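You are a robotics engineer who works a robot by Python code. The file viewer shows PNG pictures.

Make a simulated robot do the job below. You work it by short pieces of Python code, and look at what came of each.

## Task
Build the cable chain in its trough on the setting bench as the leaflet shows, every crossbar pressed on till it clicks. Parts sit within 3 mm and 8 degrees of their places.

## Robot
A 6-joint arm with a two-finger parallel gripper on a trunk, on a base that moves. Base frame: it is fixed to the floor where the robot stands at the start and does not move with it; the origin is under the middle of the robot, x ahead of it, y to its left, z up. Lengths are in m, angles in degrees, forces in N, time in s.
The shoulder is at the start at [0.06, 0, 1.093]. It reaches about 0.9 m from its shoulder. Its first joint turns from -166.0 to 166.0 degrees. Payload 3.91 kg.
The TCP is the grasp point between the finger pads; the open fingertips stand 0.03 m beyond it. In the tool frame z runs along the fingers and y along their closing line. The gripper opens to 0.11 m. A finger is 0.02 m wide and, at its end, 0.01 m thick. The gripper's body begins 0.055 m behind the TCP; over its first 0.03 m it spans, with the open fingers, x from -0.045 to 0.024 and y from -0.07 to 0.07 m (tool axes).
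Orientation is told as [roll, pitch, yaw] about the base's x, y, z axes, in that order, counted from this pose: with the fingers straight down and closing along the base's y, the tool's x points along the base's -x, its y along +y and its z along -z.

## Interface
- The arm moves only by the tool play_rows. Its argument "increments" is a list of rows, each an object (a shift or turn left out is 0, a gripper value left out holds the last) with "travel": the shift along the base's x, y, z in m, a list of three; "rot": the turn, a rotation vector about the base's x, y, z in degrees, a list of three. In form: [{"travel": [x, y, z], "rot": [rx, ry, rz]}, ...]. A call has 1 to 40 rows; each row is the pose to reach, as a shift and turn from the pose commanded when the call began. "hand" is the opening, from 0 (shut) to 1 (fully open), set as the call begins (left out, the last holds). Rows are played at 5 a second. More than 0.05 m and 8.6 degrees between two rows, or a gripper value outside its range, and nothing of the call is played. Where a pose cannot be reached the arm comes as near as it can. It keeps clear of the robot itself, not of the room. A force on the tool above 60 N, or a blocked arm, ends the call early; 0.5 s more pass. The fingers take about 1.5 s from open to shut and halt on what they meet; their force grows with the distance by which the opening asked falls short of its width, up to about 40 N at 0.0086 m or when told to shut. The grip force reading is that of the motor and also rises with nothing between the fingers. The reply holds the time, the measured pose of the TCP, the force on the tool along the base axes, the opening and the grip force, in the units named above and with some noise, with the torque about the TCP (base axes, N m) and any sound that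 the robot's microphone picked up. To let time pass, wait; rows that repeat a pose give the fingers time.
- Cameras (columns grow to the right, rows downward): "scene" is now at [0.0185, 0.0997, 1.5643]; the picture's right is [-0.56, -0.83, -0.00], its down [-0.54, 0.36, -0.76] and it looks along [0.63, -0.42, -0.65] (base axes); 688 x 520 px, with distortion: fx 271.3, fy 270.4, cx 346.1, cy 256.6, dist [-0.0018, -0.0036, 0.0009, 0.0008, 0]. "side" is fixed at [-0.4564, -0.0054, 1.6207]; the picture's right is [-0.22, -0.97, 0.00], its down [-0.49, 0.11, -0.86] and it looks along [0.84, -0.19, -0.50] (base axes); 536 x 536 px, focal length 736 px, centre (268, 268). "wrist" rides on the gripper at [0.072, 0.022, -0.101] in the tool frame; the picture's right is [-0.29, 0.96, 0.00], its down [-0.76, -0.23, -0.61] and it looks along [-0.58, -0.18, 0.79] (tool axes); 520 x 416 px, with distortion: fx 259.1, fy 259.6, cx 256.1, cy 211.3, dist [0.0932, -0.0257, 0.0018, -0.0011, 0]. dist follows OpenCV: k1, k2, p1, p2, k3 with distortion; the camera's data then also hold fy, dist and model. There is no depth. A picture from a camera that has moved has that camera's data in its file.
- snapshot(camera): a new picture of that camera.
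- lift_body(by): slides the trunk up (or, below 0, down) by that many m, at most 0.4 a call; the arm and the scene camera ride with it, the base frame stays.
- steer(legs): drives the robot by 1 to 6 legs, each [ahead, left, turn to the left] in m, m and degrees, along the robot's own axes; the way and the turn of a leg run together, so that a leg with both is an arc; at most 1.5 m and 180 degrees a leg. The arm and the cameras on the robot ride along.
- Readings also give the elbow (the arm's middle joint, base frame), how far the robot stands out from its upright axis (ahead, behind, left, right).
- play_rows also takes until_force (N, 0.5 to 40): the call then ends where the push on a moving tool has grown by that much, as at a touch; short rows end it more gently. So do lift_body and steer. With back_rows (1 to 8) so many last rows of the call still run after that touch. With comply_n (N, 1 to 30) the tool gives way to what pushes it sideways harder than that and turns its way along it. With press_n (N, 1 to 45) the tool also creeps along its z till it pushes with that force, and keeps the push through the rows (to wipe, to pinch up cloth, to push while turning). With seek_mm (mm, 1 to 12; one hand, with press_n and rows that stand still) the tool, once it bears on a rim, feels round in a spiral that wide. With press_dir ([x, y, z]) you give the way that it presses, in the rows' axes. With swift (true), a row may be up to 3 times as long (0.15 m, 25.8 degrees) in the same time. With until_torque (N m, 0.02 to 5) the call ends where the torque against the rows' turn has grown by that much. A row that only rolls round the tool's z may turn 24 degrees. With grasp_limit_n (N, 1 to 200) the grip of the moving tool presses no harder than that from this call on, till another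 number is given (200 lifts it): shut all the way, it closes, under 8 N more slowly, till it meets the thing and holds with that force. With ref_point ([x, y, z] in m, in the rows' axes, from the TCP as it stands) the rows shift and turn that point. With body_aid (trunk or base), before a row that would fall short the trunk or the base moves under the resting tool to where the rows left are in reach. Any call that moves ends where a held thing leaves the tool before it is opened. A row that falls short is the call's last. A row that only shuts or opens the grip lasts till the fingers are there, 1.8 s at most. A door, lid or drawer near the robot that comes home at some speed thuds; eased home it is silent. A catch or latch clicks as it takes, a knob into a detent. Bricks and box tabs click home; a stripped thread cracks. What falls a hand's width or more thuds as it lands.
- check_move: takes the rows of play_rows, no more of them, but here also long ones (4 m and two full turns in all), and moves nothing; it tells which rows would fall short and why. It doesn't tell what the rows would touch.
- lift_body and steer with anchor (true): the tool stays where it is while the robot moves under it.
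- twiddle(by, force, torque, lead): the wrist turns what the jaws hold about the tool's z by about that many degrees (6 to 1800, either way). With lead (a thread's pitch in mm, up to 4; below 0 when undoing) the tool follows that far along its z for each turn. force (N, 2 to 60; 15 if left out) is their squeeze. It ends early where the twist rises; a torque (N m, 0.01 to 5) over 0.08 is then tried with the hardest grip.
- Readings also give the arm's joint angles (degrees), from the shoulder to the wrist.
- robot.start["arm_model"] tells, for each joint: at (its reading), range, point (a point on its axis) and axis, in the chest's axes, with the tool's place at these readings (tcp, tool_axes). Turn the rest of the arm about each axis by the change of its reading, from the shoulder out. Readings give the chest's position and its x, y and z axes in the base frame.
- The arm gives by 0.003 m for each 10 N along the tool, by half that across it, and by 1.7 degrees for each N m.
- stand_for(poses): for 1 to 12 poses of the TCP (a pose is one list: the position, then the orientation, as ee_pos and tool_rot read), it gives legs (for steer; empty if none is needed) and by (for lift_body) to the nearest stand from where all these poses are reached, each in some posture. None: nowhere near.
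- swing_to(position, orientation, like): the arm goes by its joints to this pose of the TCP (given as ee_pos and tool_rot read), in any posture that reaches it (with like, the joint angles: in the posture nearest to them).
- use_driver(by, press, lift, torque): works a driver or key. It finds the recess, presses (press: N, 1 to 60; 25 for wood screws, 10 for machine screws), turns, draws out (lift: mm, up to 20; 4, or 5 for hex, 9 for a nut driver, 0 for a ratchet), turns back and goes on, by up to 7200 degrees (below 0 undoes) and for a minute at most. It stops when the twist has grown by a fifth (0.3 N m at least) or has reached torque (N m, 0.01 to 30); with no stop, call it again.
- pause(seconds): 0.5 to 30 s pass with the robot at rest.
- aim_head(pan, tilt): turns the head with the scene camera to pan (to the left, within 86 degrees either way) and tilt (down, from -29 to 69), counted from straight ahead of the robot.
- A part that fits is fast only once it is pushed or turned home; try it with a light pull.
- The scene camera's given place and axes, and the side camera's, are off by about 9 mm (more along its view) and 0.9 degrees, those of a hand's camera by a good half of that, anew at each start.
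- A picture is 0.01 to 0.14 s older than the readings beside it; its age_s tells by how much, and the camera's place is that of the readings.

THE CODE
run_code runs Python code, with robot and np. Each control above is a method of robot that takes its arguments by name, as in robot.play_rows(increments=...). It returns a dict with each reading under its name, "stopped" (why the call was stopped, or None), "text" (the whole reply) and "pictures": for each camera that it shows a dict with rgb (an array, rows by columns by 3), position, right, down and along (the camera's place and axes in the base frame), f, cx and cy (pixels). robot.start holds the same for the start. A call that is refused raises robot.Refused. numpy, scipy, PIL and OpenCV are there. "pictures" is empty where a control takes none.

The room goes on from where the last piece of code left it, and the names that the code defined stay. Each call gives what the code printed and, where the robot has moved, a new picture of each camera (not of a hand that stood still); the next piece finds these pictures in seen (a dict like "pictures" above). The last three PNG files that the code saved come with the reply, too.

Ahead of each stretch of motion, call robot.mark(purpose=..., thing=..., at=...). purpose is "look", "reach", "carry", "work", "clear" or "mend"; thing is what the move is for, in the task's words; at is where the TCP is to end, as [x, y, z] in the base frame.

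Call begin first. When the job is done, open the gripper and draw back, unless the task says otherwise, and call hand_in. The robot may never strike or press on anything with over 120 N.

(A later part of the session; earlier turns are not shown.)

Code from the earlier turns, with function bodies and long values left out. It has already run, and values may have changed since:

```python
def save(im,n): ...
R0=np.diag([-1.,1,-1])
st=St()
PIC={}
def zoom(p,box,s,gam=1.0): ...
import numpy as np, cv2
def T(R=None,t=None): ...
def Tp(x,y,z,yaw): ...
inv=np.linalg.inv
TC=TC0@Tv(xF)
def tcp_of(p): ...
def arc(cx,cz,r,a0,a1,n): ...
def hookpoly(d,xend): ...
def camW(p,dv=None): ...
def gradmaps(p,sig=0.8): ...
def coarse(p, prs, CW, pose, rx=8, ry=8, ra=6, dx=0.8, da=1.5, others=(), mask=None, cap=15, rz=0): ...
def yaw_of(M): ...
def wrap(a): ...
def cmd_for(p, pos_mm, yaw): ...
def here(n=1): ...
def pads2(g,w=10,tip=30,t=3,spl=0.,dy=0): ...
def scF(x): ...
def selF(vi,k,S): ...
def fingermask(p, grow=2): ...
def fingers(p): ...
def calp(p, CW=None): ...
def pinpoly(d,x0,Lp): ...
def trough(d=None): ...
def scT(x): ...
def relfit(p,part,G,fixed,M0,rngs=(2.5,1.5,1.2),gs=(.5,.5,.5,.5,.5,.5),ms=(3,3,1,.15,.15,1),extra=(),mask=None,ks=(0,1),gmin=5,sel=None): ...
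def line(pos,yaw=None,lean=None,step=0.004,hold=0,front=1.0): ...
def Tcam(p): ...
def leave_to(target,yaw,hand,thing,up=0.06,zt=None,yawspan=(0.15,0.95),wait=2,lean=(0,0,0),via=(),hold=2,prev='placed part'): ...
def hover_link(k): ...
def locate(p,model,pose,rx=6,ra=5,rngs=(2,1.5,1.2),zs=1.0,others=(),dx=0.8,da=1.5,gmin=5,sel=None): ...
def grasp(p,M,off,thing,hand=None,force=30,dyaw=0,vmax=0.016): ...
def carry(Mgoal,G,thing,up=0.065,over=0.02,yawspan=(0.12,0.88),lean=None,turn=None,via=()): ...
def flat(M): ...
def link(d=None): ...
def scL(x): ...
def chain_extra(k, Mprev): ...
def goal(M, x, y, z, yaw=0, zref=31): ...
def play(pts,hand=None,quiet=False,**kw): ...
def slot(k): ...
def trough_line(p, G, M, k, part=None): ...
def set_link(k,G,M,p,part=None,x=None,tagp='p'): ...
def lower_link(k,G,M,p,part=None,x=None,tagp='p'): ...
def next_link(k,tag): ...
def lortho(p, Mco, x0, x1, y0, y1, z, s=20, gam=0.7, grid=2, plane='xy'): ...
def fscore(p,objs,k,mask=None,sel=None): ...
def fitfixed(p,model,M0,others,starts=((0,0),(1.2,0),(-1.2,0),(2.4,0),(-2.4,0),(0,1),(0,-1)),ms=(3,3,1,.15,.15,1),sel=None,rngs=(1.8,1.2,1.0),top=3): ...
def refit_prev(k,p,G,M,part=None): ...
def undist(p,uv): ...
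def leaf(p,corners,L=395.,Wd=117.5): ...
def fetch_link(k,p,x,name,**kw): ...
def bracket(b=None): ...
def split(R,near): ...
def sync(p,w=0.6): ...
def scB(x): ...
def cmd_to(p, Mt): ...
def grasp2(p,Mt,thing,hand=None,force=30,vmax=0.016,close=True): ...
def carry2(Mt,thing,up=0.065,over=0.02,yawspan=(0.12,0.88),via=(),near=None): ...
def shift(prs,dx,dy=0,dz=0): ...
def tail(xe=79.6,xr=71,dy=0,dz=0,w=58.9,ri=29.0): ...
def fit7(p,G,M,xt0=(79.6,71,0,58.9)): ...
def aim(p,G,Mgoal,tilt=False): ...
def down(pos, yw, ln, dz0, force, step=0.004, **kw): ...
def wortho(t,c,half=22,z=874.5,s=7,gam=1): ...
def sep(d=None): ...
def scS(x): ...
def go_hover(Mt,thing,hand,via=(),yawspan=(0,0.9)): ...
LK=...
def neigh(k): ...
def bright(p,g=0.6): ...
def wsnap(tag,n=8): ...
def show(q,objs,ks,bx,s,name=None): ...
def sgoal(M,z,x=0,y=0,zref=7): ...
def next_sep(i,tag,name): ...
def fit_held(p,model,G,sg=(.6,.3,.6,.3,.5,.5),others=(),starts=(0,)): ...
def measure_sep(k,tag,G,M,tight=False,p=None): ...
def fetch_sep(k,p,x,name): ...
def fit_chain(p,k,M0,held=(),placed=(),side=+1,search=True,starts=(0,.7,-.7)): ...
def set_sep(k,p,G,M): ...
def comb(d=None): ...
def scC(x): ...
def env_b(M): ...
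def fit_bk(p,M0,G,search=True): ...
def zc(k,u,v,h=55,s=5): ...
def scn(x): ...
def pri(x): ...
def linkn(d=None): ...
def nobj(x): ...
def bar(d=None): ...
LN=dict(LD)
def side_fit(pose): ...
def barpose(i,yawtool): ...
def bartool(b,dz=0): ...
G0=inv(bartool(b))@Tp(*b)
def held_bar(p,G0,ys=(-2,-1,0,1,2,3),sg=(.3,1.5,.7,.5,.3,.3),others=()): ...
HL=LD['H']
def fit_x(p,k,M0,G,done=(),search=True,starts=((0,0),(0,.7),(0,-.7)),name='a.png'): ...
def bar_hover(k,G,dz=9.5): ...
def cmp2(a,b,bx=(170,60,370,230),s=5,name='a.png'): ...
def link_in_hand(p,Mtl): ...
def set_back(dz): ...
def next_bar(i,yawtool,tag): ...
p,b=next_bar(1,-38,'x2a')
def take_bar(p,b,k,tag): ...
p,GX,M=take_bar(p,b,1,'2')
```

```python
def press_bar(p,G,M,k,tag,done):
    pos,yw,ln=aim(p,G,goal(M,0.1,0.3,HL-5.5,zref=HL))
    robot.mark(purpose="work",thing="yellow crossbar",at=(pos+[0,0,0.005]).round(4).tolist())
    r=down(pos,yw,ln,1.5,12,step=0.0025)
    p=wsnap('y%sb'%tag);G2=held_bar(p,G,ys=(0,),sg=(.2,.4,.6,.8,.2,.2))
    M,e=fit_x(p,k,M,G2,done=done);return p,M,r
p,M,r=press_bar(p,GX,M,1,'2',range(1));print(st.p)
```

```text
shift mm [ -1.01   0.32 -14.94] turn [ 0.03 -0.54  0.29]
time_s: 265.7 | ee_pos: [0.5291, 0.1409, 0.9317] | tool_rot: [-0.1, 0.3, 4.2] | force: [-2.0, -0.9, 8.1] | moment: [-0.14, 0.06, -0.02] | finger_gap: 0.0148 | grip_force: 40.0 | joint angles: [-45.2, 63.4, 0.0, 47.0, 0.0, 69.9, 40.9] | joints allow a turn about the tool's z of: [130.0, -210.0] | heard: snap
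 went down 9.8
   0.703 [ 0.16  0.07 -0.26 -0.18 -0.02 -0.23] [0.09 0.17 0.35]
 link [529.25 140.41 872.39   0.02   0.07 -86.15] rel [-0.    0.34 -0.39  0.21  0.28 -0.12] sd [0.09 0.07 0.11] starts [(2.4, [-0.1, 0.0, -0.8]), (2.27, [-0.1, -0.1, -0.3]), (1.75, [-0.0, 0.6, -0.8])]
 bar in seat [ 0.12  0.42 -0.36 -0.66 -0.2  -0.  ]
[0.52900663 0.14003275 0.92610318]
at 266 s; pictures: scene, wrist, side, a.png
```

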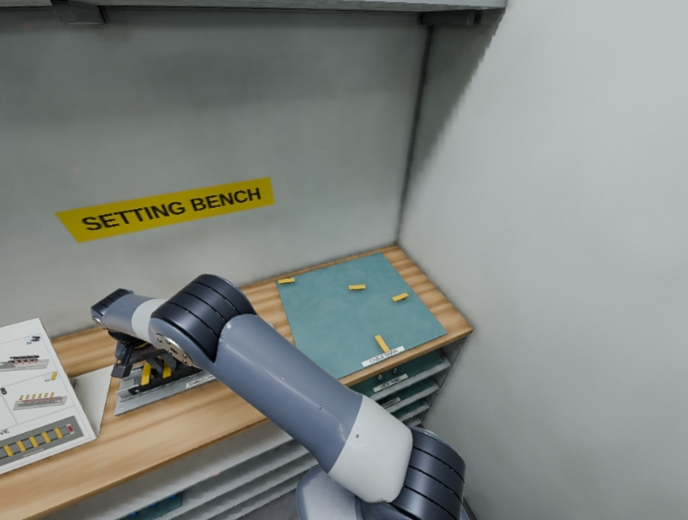

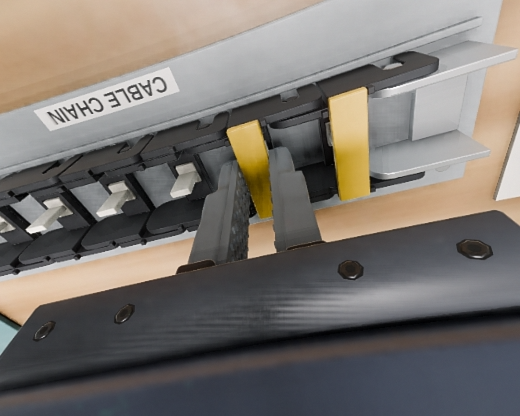

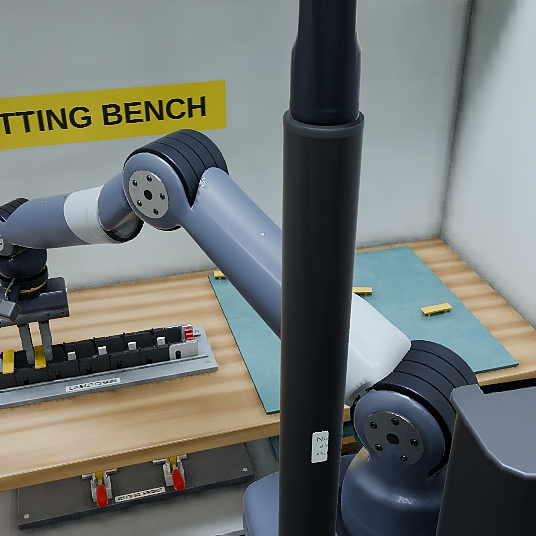

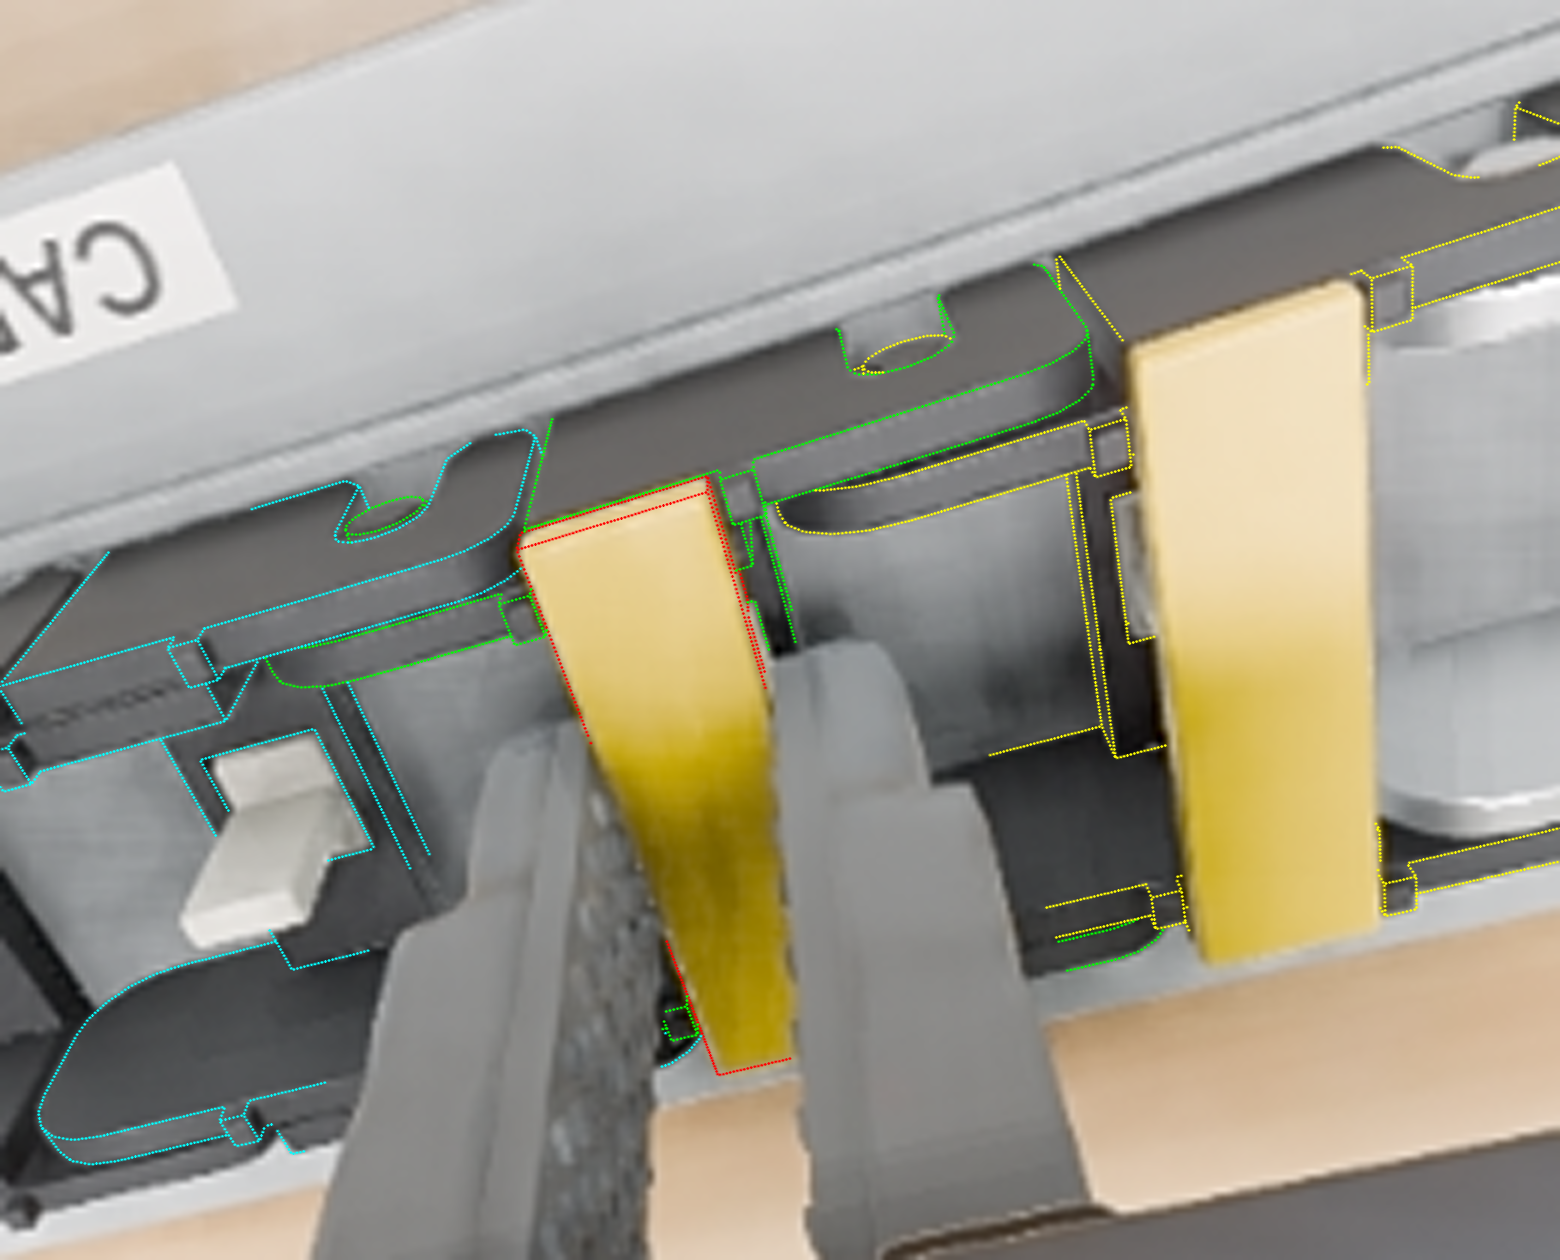

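```python
def pull_test(p,M,G,tag,up=7.2):
    t=st.p+[0,0,up/1000];robot.mark(purpose="work",thing="yellow crossbar",at=t.round(4).tolist())
    z0=st.last['ee_pos'][2];r=play(line(t,step=0.004,hold=1))
    p2=wsnap('y%sc'%tag);rise=(r['ee_pos'][2]-z0)*1000
    Mtl=inv(tcp_of(p))@M;q=bright(p2,.65);lk=linkn(LN)
    sc=[float(fscore(q,[(lk,inv(TC)@Mtl@Tp(0,0,dz,0)),(bar(),inv(TC)@G),fingers(p2)],0)) for dz in (0,-1,-2,-3)]
    print(' rose %.1f'%rise,'link score by drop',np.round(sc,2));cmp2('y%sb'%tag,'y%sc'%tag,s=5,name='b.png')
    return np.argmax(sc)==0 and sc[0]>max(sc[1:])+.08
ok=pull_test(p,M,GX,'2')
if ok:
    r=set_back(2.6)
    p,b=next_bar(0,6,'x3a')
```

```text
time_s: 266.8 | ee_pos: [0.5304, 0.1387, 0.9335] | tool_rot: [-0.1, 0.3, 4.2] | force: [0.3, 0.7, -0.6] | moment: [0.01, 0.0, 0.05] | finger_gap: 0.0148 | grip_force: 39.6 | joint angles: [-45.1, 63.0, 0.0, 47.2, 0.1, 70.0, 40.8] | joints allow a turn about the tool's z of: [130.0, -210.0]
 rose 1.8 link score by drop [0.51 0.39 0.28 0.21]
time_s: 267.3 | ee_pos: [0.5281, 0.1409, 0.9322] | tool_rot: [-0.2, 0.3, 4.0] | force: [-0.3, 0.1, -1.1] | moment: [-0.02, -0.01, -0.06] | finger_gap: 0.0148 | grip_force: 39.8 | joint angles: [-45.2, 63.2, 0.0, 47.3, 0.1, 69.8, 40.9] | joints allow a turn about the tool's z of: [130.0, -210.0]
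time_s: 273.3 | ee_pos: [0.4228, -0.4186, 0.9317] | tool_rot: [-0.2, 0.1, 6.8] | force: [0.9, 0.1, 0.4] | mean force: [0.08, -0.04, -0.11] | moment: [0.03, 0.01, 0.0] | finger_gap: 0.0288 | grip_force: 0.1 | joint angles: [20.2, 31.1, 0.0, 110.3, -0.1, 38.6, -27.0] | joints allow a turn about the tool's z of: [200.0, -140.0]
fit: v0k0 n136 0.26
 located [ 422.42 -418.22  875.01  -83.5 ] sd [0.12 0.07 0.32 0.17] off guess [ 0.2 -0.4 -0.4 -0.1] score 14.5
at 273 s; pictures: scene, wrist, side, b.png, a.png
```

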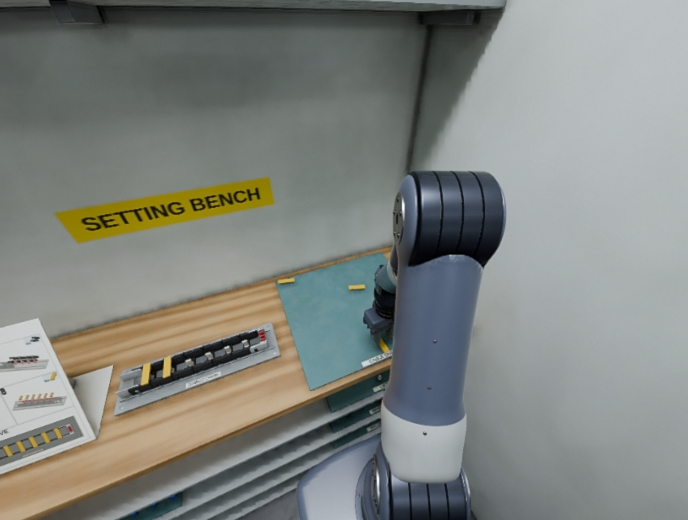

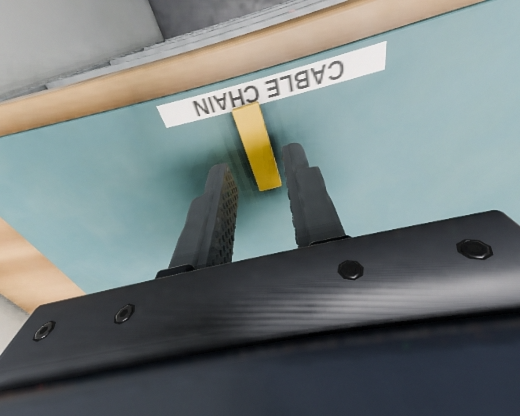

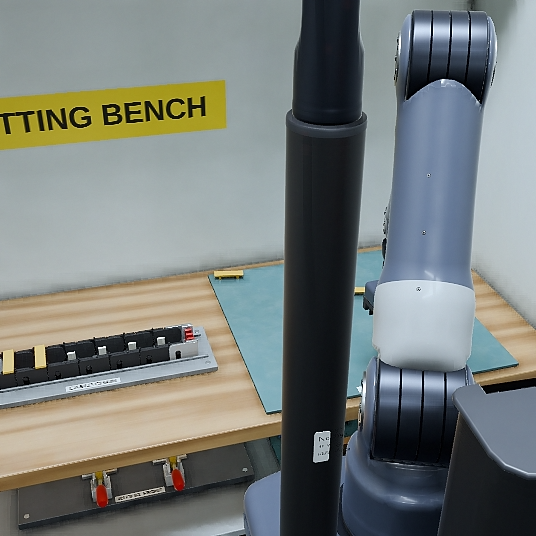

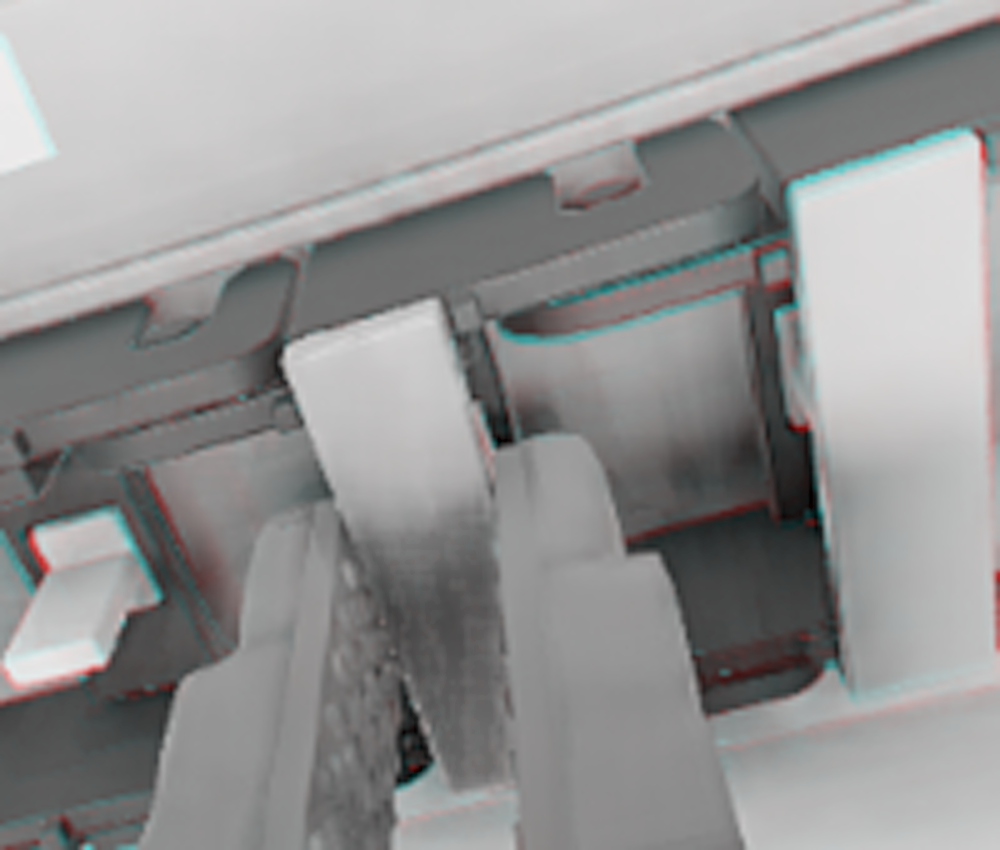

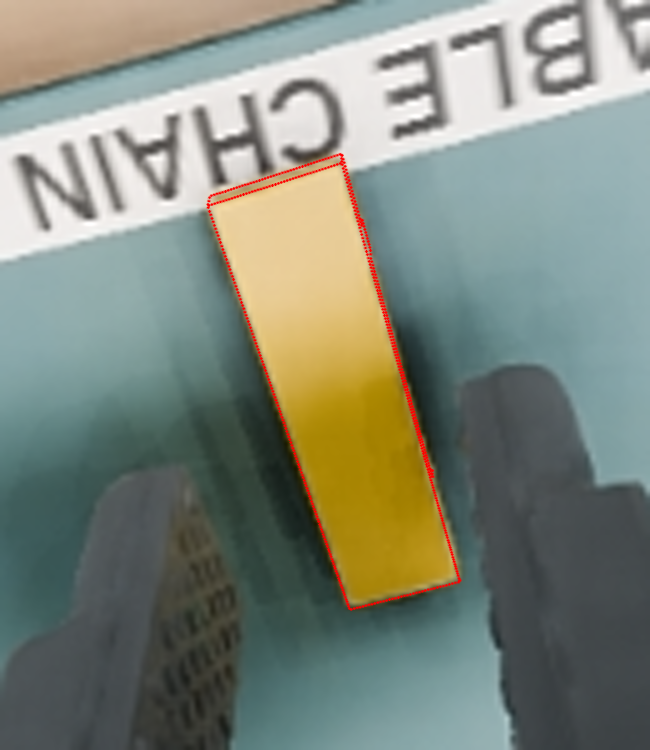

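```python
p,GX,M=take_bar(p,b,2,'3')
```

```text
time_s: 274.1 | ee_pos: [0.4227, -0.4176, 0.9026] | tool_rot: [-0.1, 0.2, 6.8] | force: [0.1, 0.0, 0.2] | moment: [-0.01, -0.05, 0.04] | finger_gap: 0.0288 | grip_force: 0.1 | joint angles: [20.1, 36.0, 0.0, 110.6, -0.1, 33.5, -26.8] | joints allow a turn about the tool's z of: [200.0, -140.0]
time_s: 275.1 | ee_pos: [0.423, -0.4184, 0.9034] | tool_rot: [0.0, 0.2, 6.4] | force: [-0.1, -0.4, 0.0] | mean force: [-0.08, 0.04, -0.23] | moment: [0.03, -0.03, -0.02] | finger_gap: 0.0149 | grip_force: 40.1 | joint angles: [20.1, 35.9, 0.0, 110.6, -0.2, 33.7, -26.5] | joints allow a turn about the tool's z of: [200.0, -140.0]
   0.713 [-0.06 -0.86 -0.58  0.18 -0.09 -0.37] [0.1  0.18 0.39]
   0.606 [-0.34 -2.12  0.69  0.71 -0.1  -0.29] [0.09 0.18 0.37]
   0.601 [-0.11  0.1  -0.26  0.04 -0.05 -0.41] [0.1  0.18 0.42]
   0.585 [-0.16 -2.31 -0.12  0.29 -0.08 -0.38] [0.09 0.18 0.39]
time_s: 280.0 | ee_pos: [0.5359, 0.091, 0.9424] | tool_rot: [-0.3, 0.1, 3.8] | force: [0.9, -0.2, 0.3] | mean force: [0.01, 0.13, 0.31] | moment: [-0.01, 0.04, 0.01] | finger_gap: 0.0149 | grip_force: 39.7 | joint angles: [-41.4, 57.6, 0.0, 56.4, -0.1, 66.1, 37.5] | joints allow a turn about the tool's z of: [130.0, -210.0]
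   0.697 [-0.03  0.08 -0.37 -0.51  0.    0.29] [0.07 0.1  0.24]
   0.697 [-0.03  0.08 -0.37 -0.51  0.    0.29] [0.07 0.1  0.24]
   0.664 [-0.1  -0.94  0.14  0.27 -0.05  0.36] [0.06 0.1  0.23]
 link [533.15  92.09 872.84   0.04   0.03 -86.18] rel [ 0.05 -0.34  0.05  0.06 -0.1  -0.19] sd [0.09 0.08 0.12] starts [(2.43, [-0.2, 0.1, -0.3]), (2.42, [-0.2, 0.0, -0.1]), (2.08, [-0.2, 0.0, -0.2])]
 bar in seat [ 1.51  1.33 10.35 -0.4  -0.35 -0.09]
at 280 s; pictures: scene, wrist, side, b.png, a.png
```

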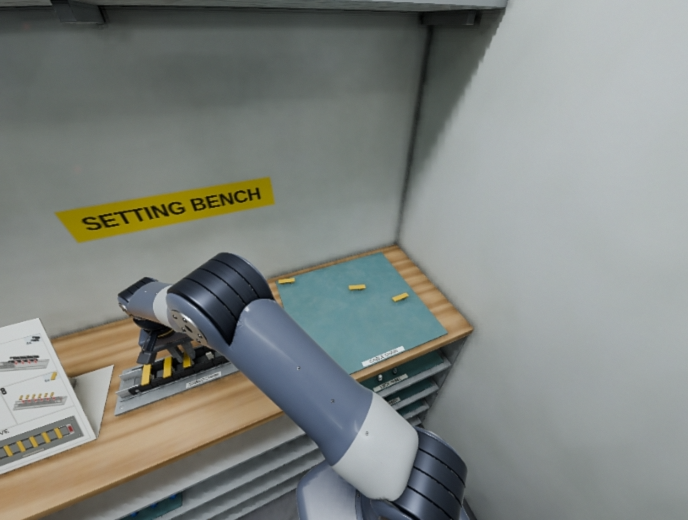

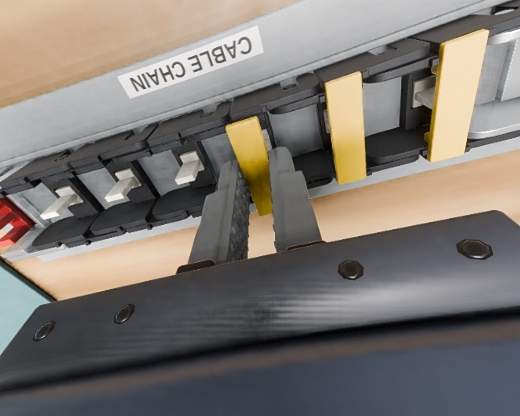

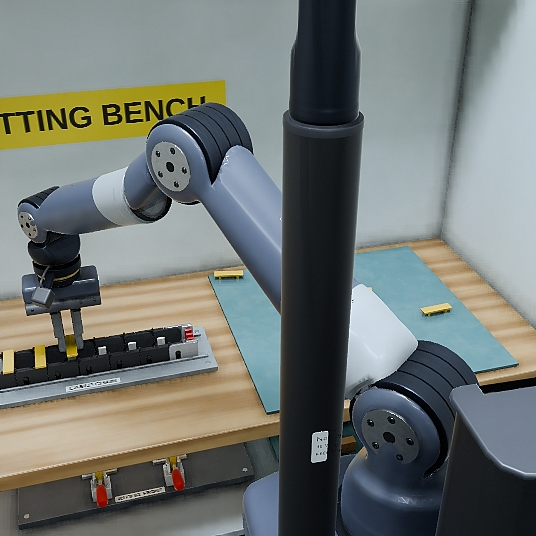

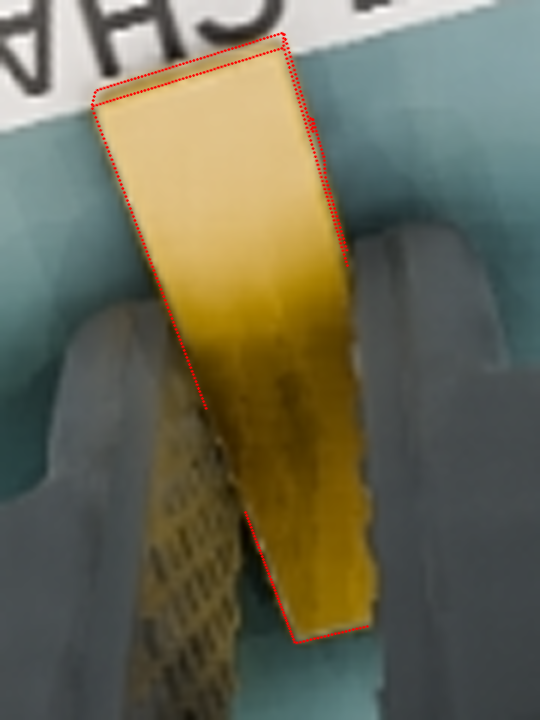

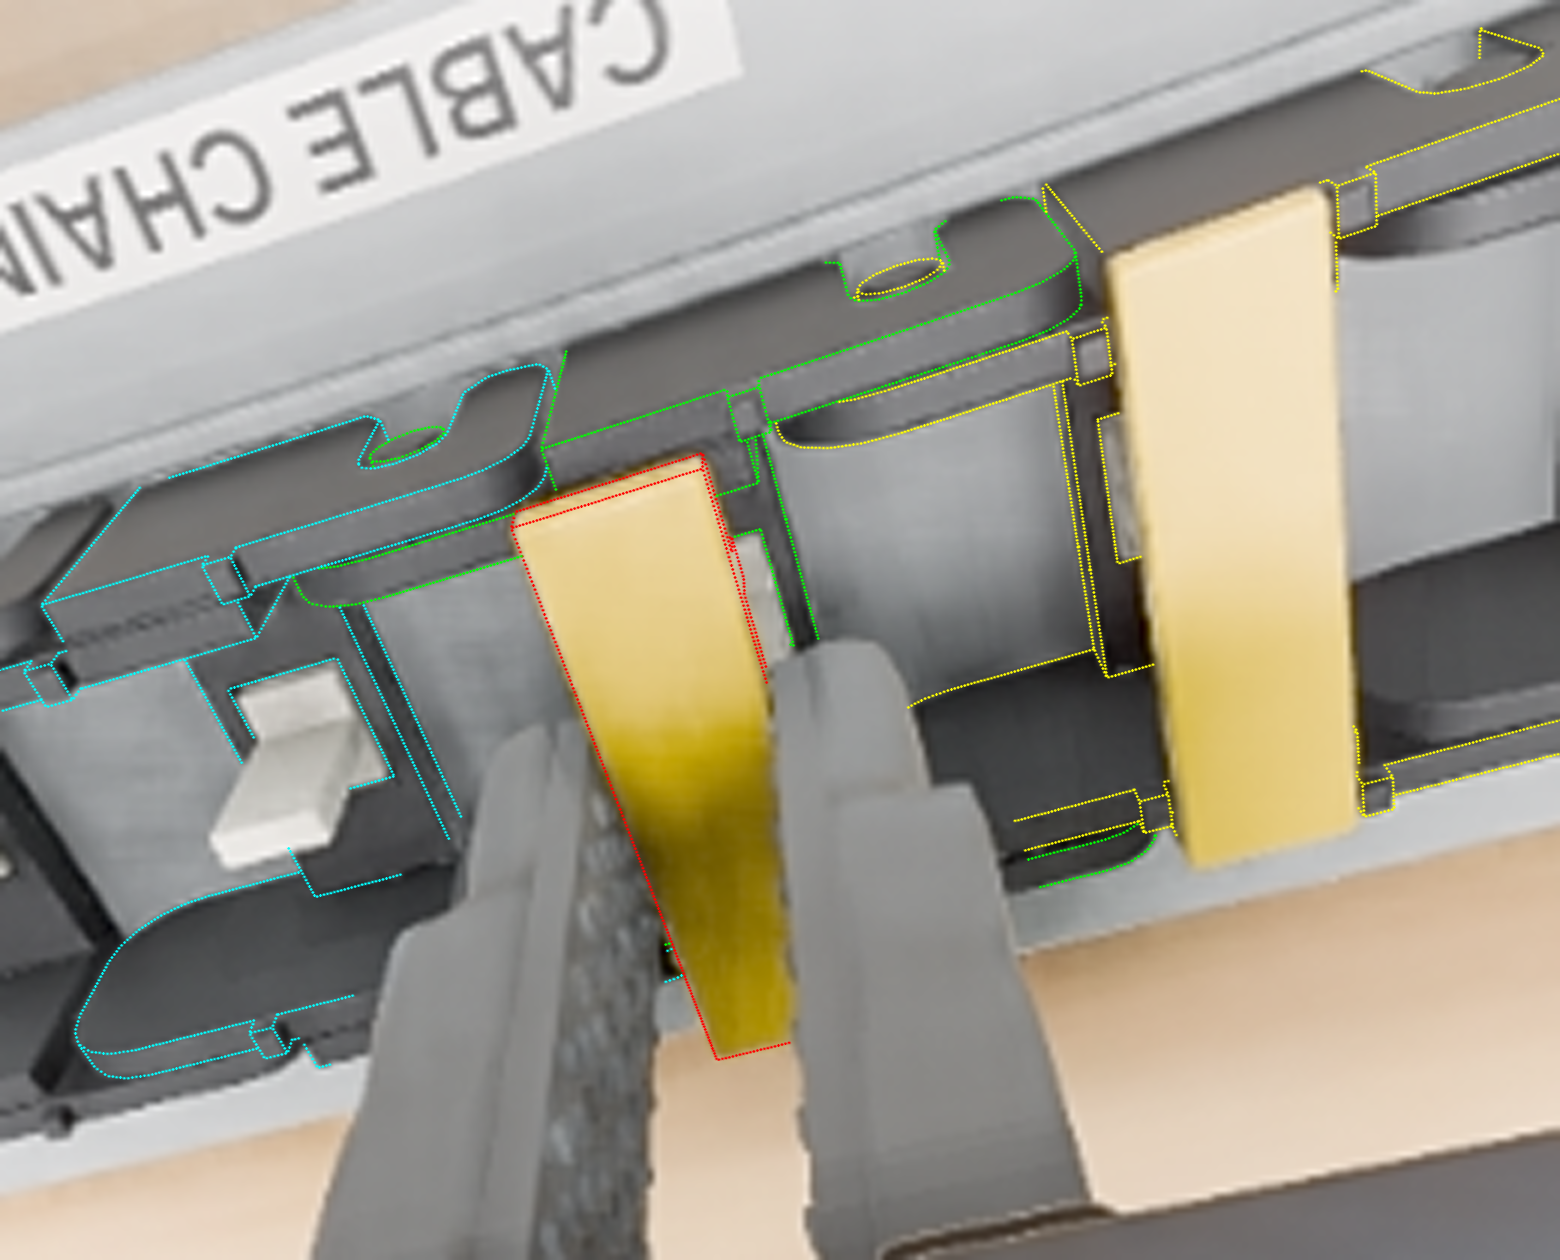

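```python
p,M,r=press_bar(p,GX,M,2,'3',range(2));print(st.p)
```

```text
shift mm [ -1.12   1.34 -15.85] turn [ 0.38 -0.38  0.09]
time_s: 281.6 | ee_pos: [0.5342, 0.0927, 0.9316] | tool_rot: [-0.1, 0.1, 3.9] | force: [-2.5, -2.3, 10.8] | moment: [0.02, 0.12, 0.02] | finger_gap: 0.0149 | grip_force: 40.0 | joint angles: [-41.6, 58.6, 0.0, 56.5, 0.0, 64.9, 37.6] | joints allow a turn about the tool's z of: [130.0, -210.0] | heard: snap
 went down 10.8
   0.685 [ 0.21  0.08 -0.35 -0.34 -0.02 -0.3 ] [0.09 0.16 0.35]
 link [532.72  92.77 872.89   0.08   0.11 -86.08] rel [ 0.14  0.04 -0.02  0.09  0.07 -0.08] sd [0.09 0.07 0.11] starts [(2.45, [-0.3, -0.0, 0.0]), (2.29, [-0.3, -0.1, 0.4]), (1.92, [-0.0, 0.5, -0.8])]
 bar in seat [ 0.16  0.48 -0.52 -0.67 -0.17 -0.42]
[0.53372512 0.09250457 0.92587735]
at 282 s; pictures: scene, wrist, side, a.png
```

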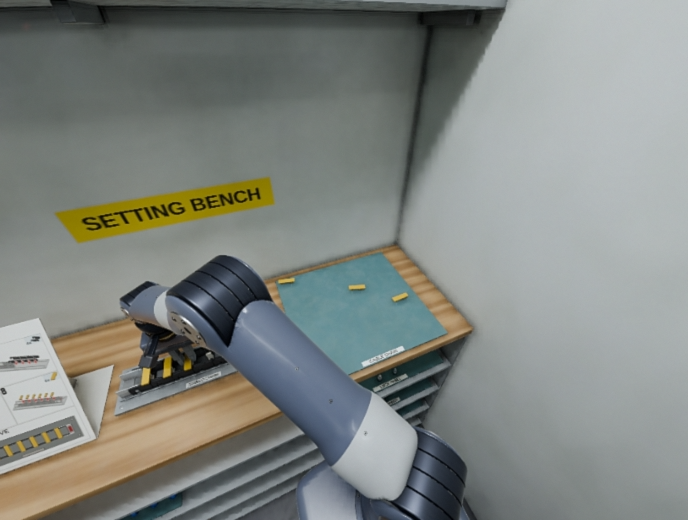

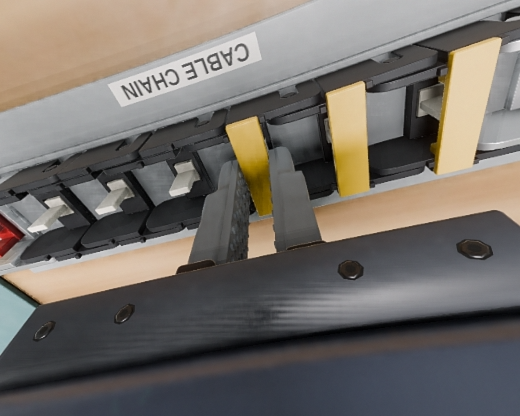

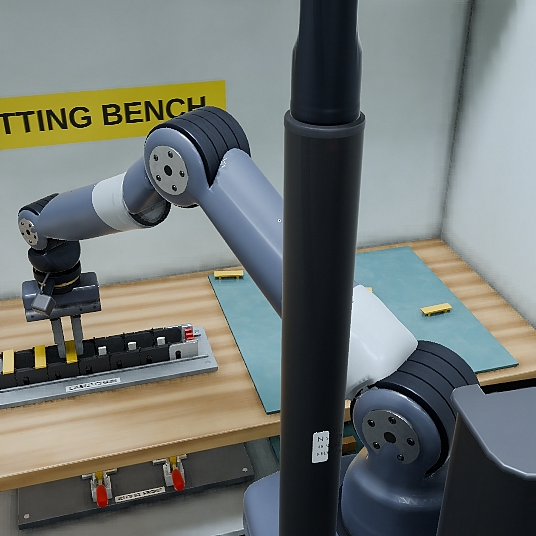

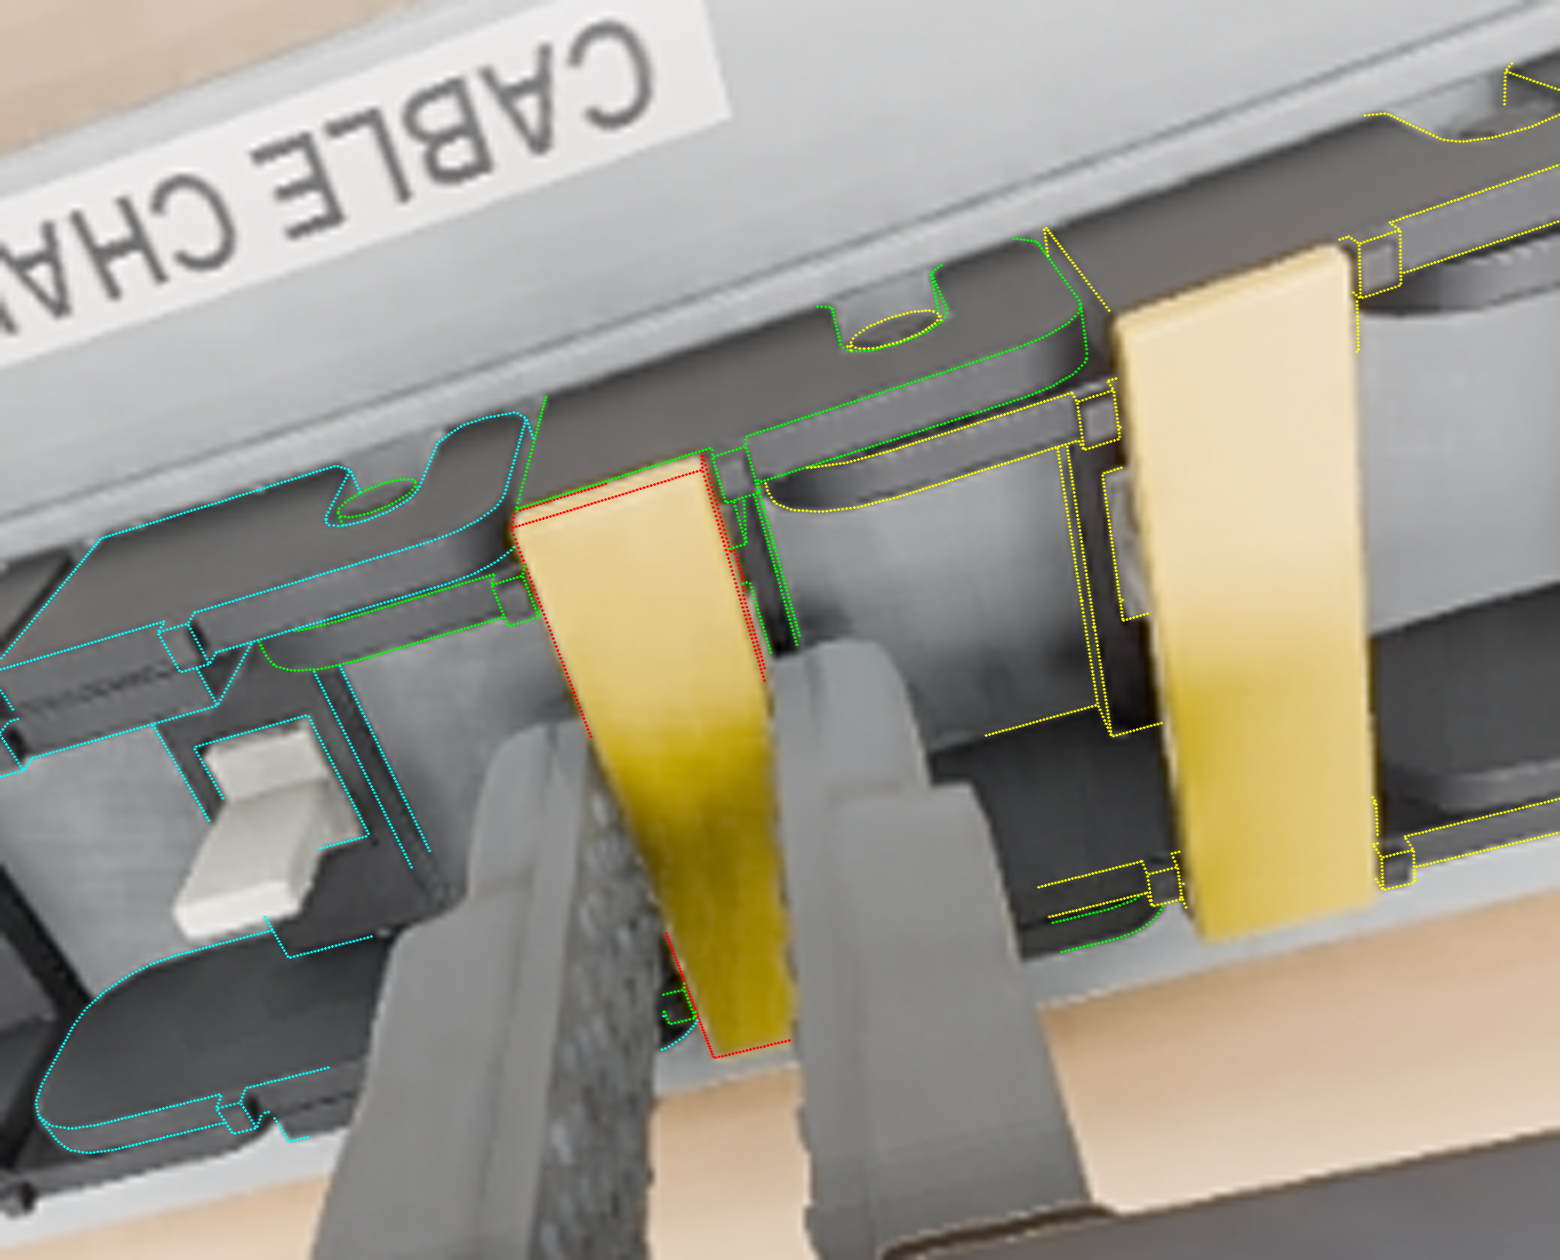

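```python
ok=pull_test(p,M,GX,'3')
if ok:
    r=set_back(3.2)
    p,b=next_bar(2,76,'x4a')
```

```text
time_s: 282.3 | ee_pos: [0.535, 0.0916, 0.9332] | tool_rot: [-0.4, 0.2, 3.8] | force: [0.2, -1.0, -0.8] | moment: [0.02, 0.02, 0.0] | finger_gap: 0.0149 | grip_force: 40.2 | joint angles: [-41.6, 58.4, 0.0, 56.5, -0.1, 65.3, 37.7] | joints allow a turn about the tool's z of: [130.0, -210.0]
 rose 1.6 link score by drop [0.54 0.35 0.33 0.26]
time_s: 283.0 | ee_pos: [0.5341, 0.0922, 0.9321] | tool_rot: [-0.3, 0.2, 3.9] | force: [-0.5, -0.2, 3.1] | moment: [0.08, 0.03, 0.02] | finger_gap: 0.0149 | grip_force: 40.2 | joint angles: [-41.5, 58.5, 0.0, 56.7, 0.0, 64.9, 37.6] | joints allow a turn about the tool's z of: [130.0, -210.0]
time_s: 288.8 | ee_pos: [0.6519, -0.431, 0.9326] | tool_rot: [-0.2, 0.0, 76.6] | force: [-0.7, 0.7, 0.1] | mean force: [-0.1, 0.02, -0.26] | moment: [0.04, 0.02, 0.0] | finger_gap: 0.0291 | grip_force: 0.0 | joint angles: [13.4, 56.4, 0.0, 60.9, 0.0, 62.4, -90.0] | joints allow a turn about the tool's z of: [260.0, -80.0]
fit: v0k0 n131 0.27
 located [ 651.59 -430.98  874.95  -13.43] sd [0.1  0.1  0.32 0.19] off guess [-0.8 -1.1 -0.4  0.2] score 14.7
at 289 s; pictures: scene, wrist, side, b.png, a.png
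```

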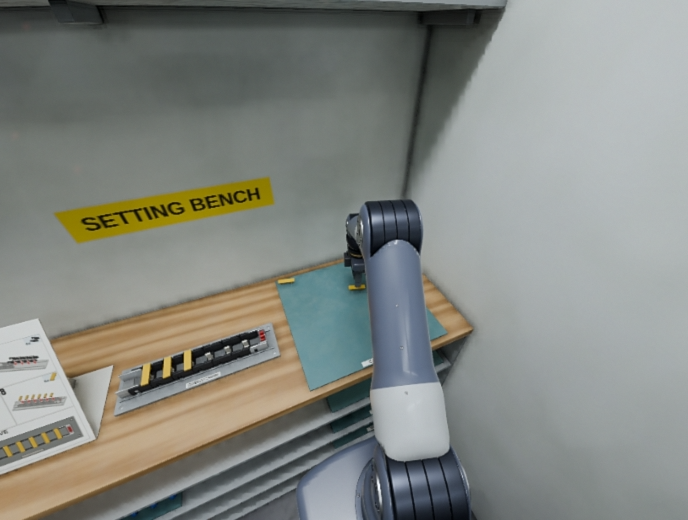

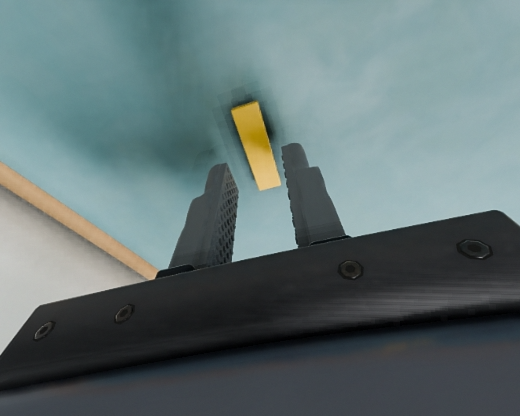

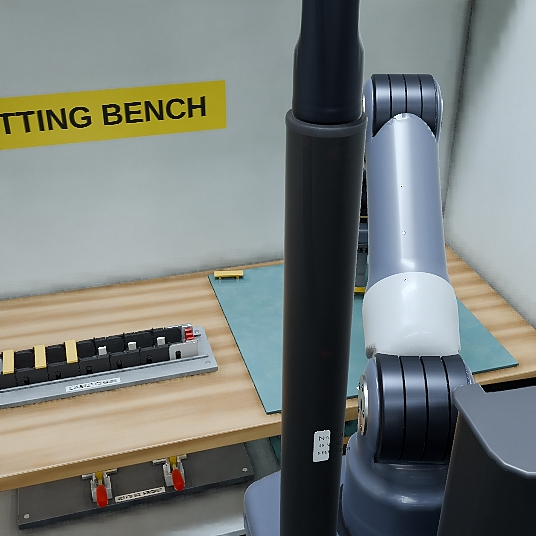

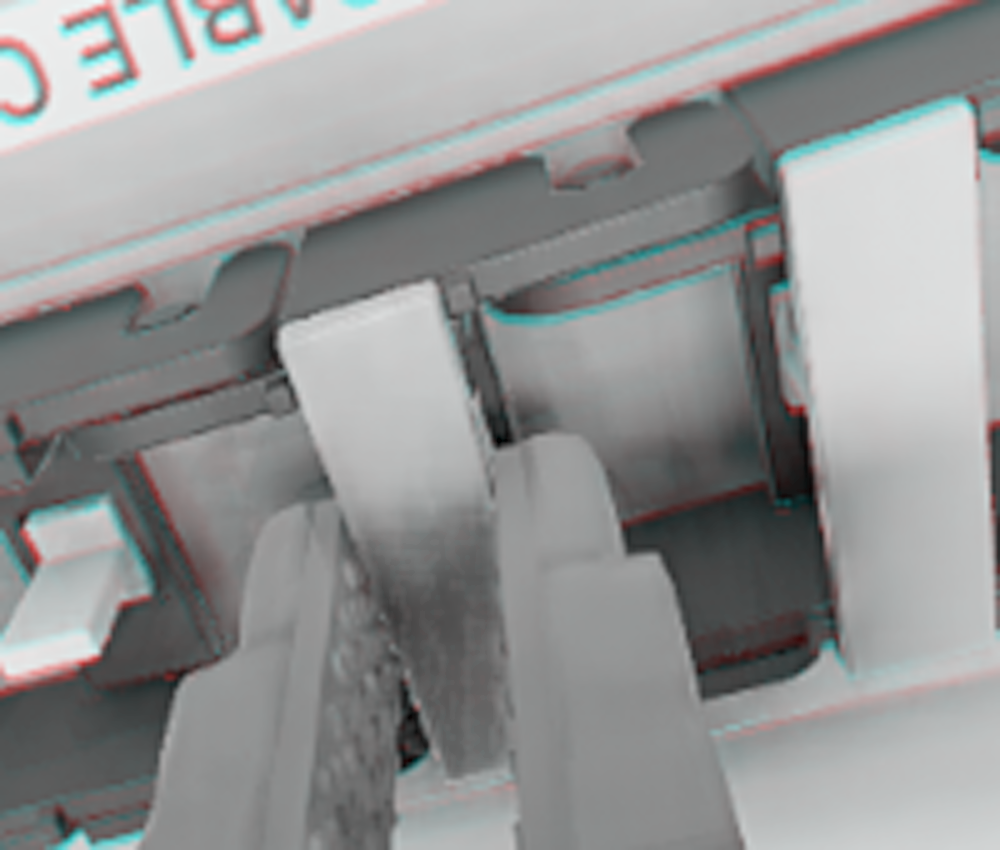

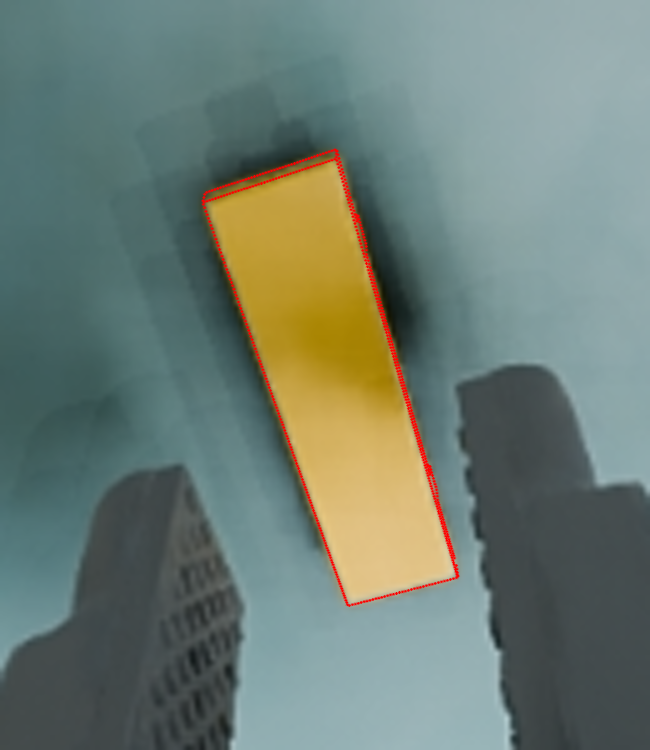

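```python
for k in (3,4,5): LK[k]=LK[k].copy()
LK[3][:2,3]+=[-0.8,1.0];LK[4][:2,3]+=[-0.8,1.2];LK[5][:2,3]+=[-0.5,1.5]
p,GX,M=take_bar(p,b,3,'4')
```

```text
time_s: 289.6 | ee_pos: [0.6535, -0.4297, 0.9034] | tool_rot: [-0.2, 0.0, 76.6] | force: [-0.5, -0.5, -0.3] | moment: [-0.01, -0.01, 0.01] | finger_gap: 0.0291 | grip_force: 0.1 | joint angles: [13.3, 59.2, 0.0, 61.4, 0.0, 59.2, -89.9] | joints allow a turn about the tool's z of: [260.0, -80.0]
time_s: 290.4 | ee_pos: [0.6532, -0.4297, 0.9039] | tool_rot: [-0.2, 0.0, 76.6] | force: [-0.5, -0.6, 0.1] | mean force: [-0.06, -0.41, -0.21] | moment: [-0.02, -0.02, 0.02] | finger_gap: 0.0151 | grip_force: 40.6 | joint angles: [13.3, 59.1, 0.0, 61.4, 0.0, 59.3, -89.9] | joints allow a turn about the tool's z of: [260.0, -80.0]
   0.718 [-0.14 -0.42 -0.48 -0.06 -0.05 -0.13] [0.09 0.17 0.38]
   0.717 [-0.14 -0.42 -0.48 -0.06 -0.05 -0.13] [0.09 0.17 0.38]
   0.621 [-0.29 -1.49  0.22  0.78 -0.09  0.02] [0.11 0.19 0.45]
   0.559 [-0.17  0.68 -0.33  0.06 -0.08 -0.06] [0.11 0.19 0.47]
time_s: 295.1 | ee_pos: [0.5364, 0.0445, 0.9426] | tool_rot: [0.0, 0.2, 3.8] | force: [-0.3, 0.5, -0.1] | mean force: [0.12, 0.04, -0.39] | moment: [-0.04, 0.0, -0.02] | finger_gap: 0.0151 | grip_force: 39.7 | joint angles: [-37.7, 53.6, 0.0, 64.4, 0.1, 62.2, 33.7] | joints allow a turn about the tool's z of: [130.0, -200.0]
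   0.618 [-0.01  0.05 -0.28 -0.46  0.05  0.09] [0.06 0.1  0.23]
   0.618 [-0.01  0.05 -0.28 -0.46  0.05  0.08] [0.06 0.1  0.23]
   0.569 [-0.09 -0.86  0.16  0.42 -0.02  0.24] [0.06 0.11 0.23]
 link [536.13  43.62 872.72   0.06   0.17 -86.14] rel [ 0.16  0.33  0.03 -0.1  -0.16 -0.09] sd [0.09 0.08 0.13] starts [(2.48, [-0.3, 0.1, 0.6]), (2.48, [-0.3, 0.1, 0.6]), (1.55, [-0.1, -0.1, -0.7])]
 bar in seat [-0.95  0.16 10.33 -0.72 -0.04 -0.07]
at 295 s; pictures: scene, wrist, side, b.png, a.png
```

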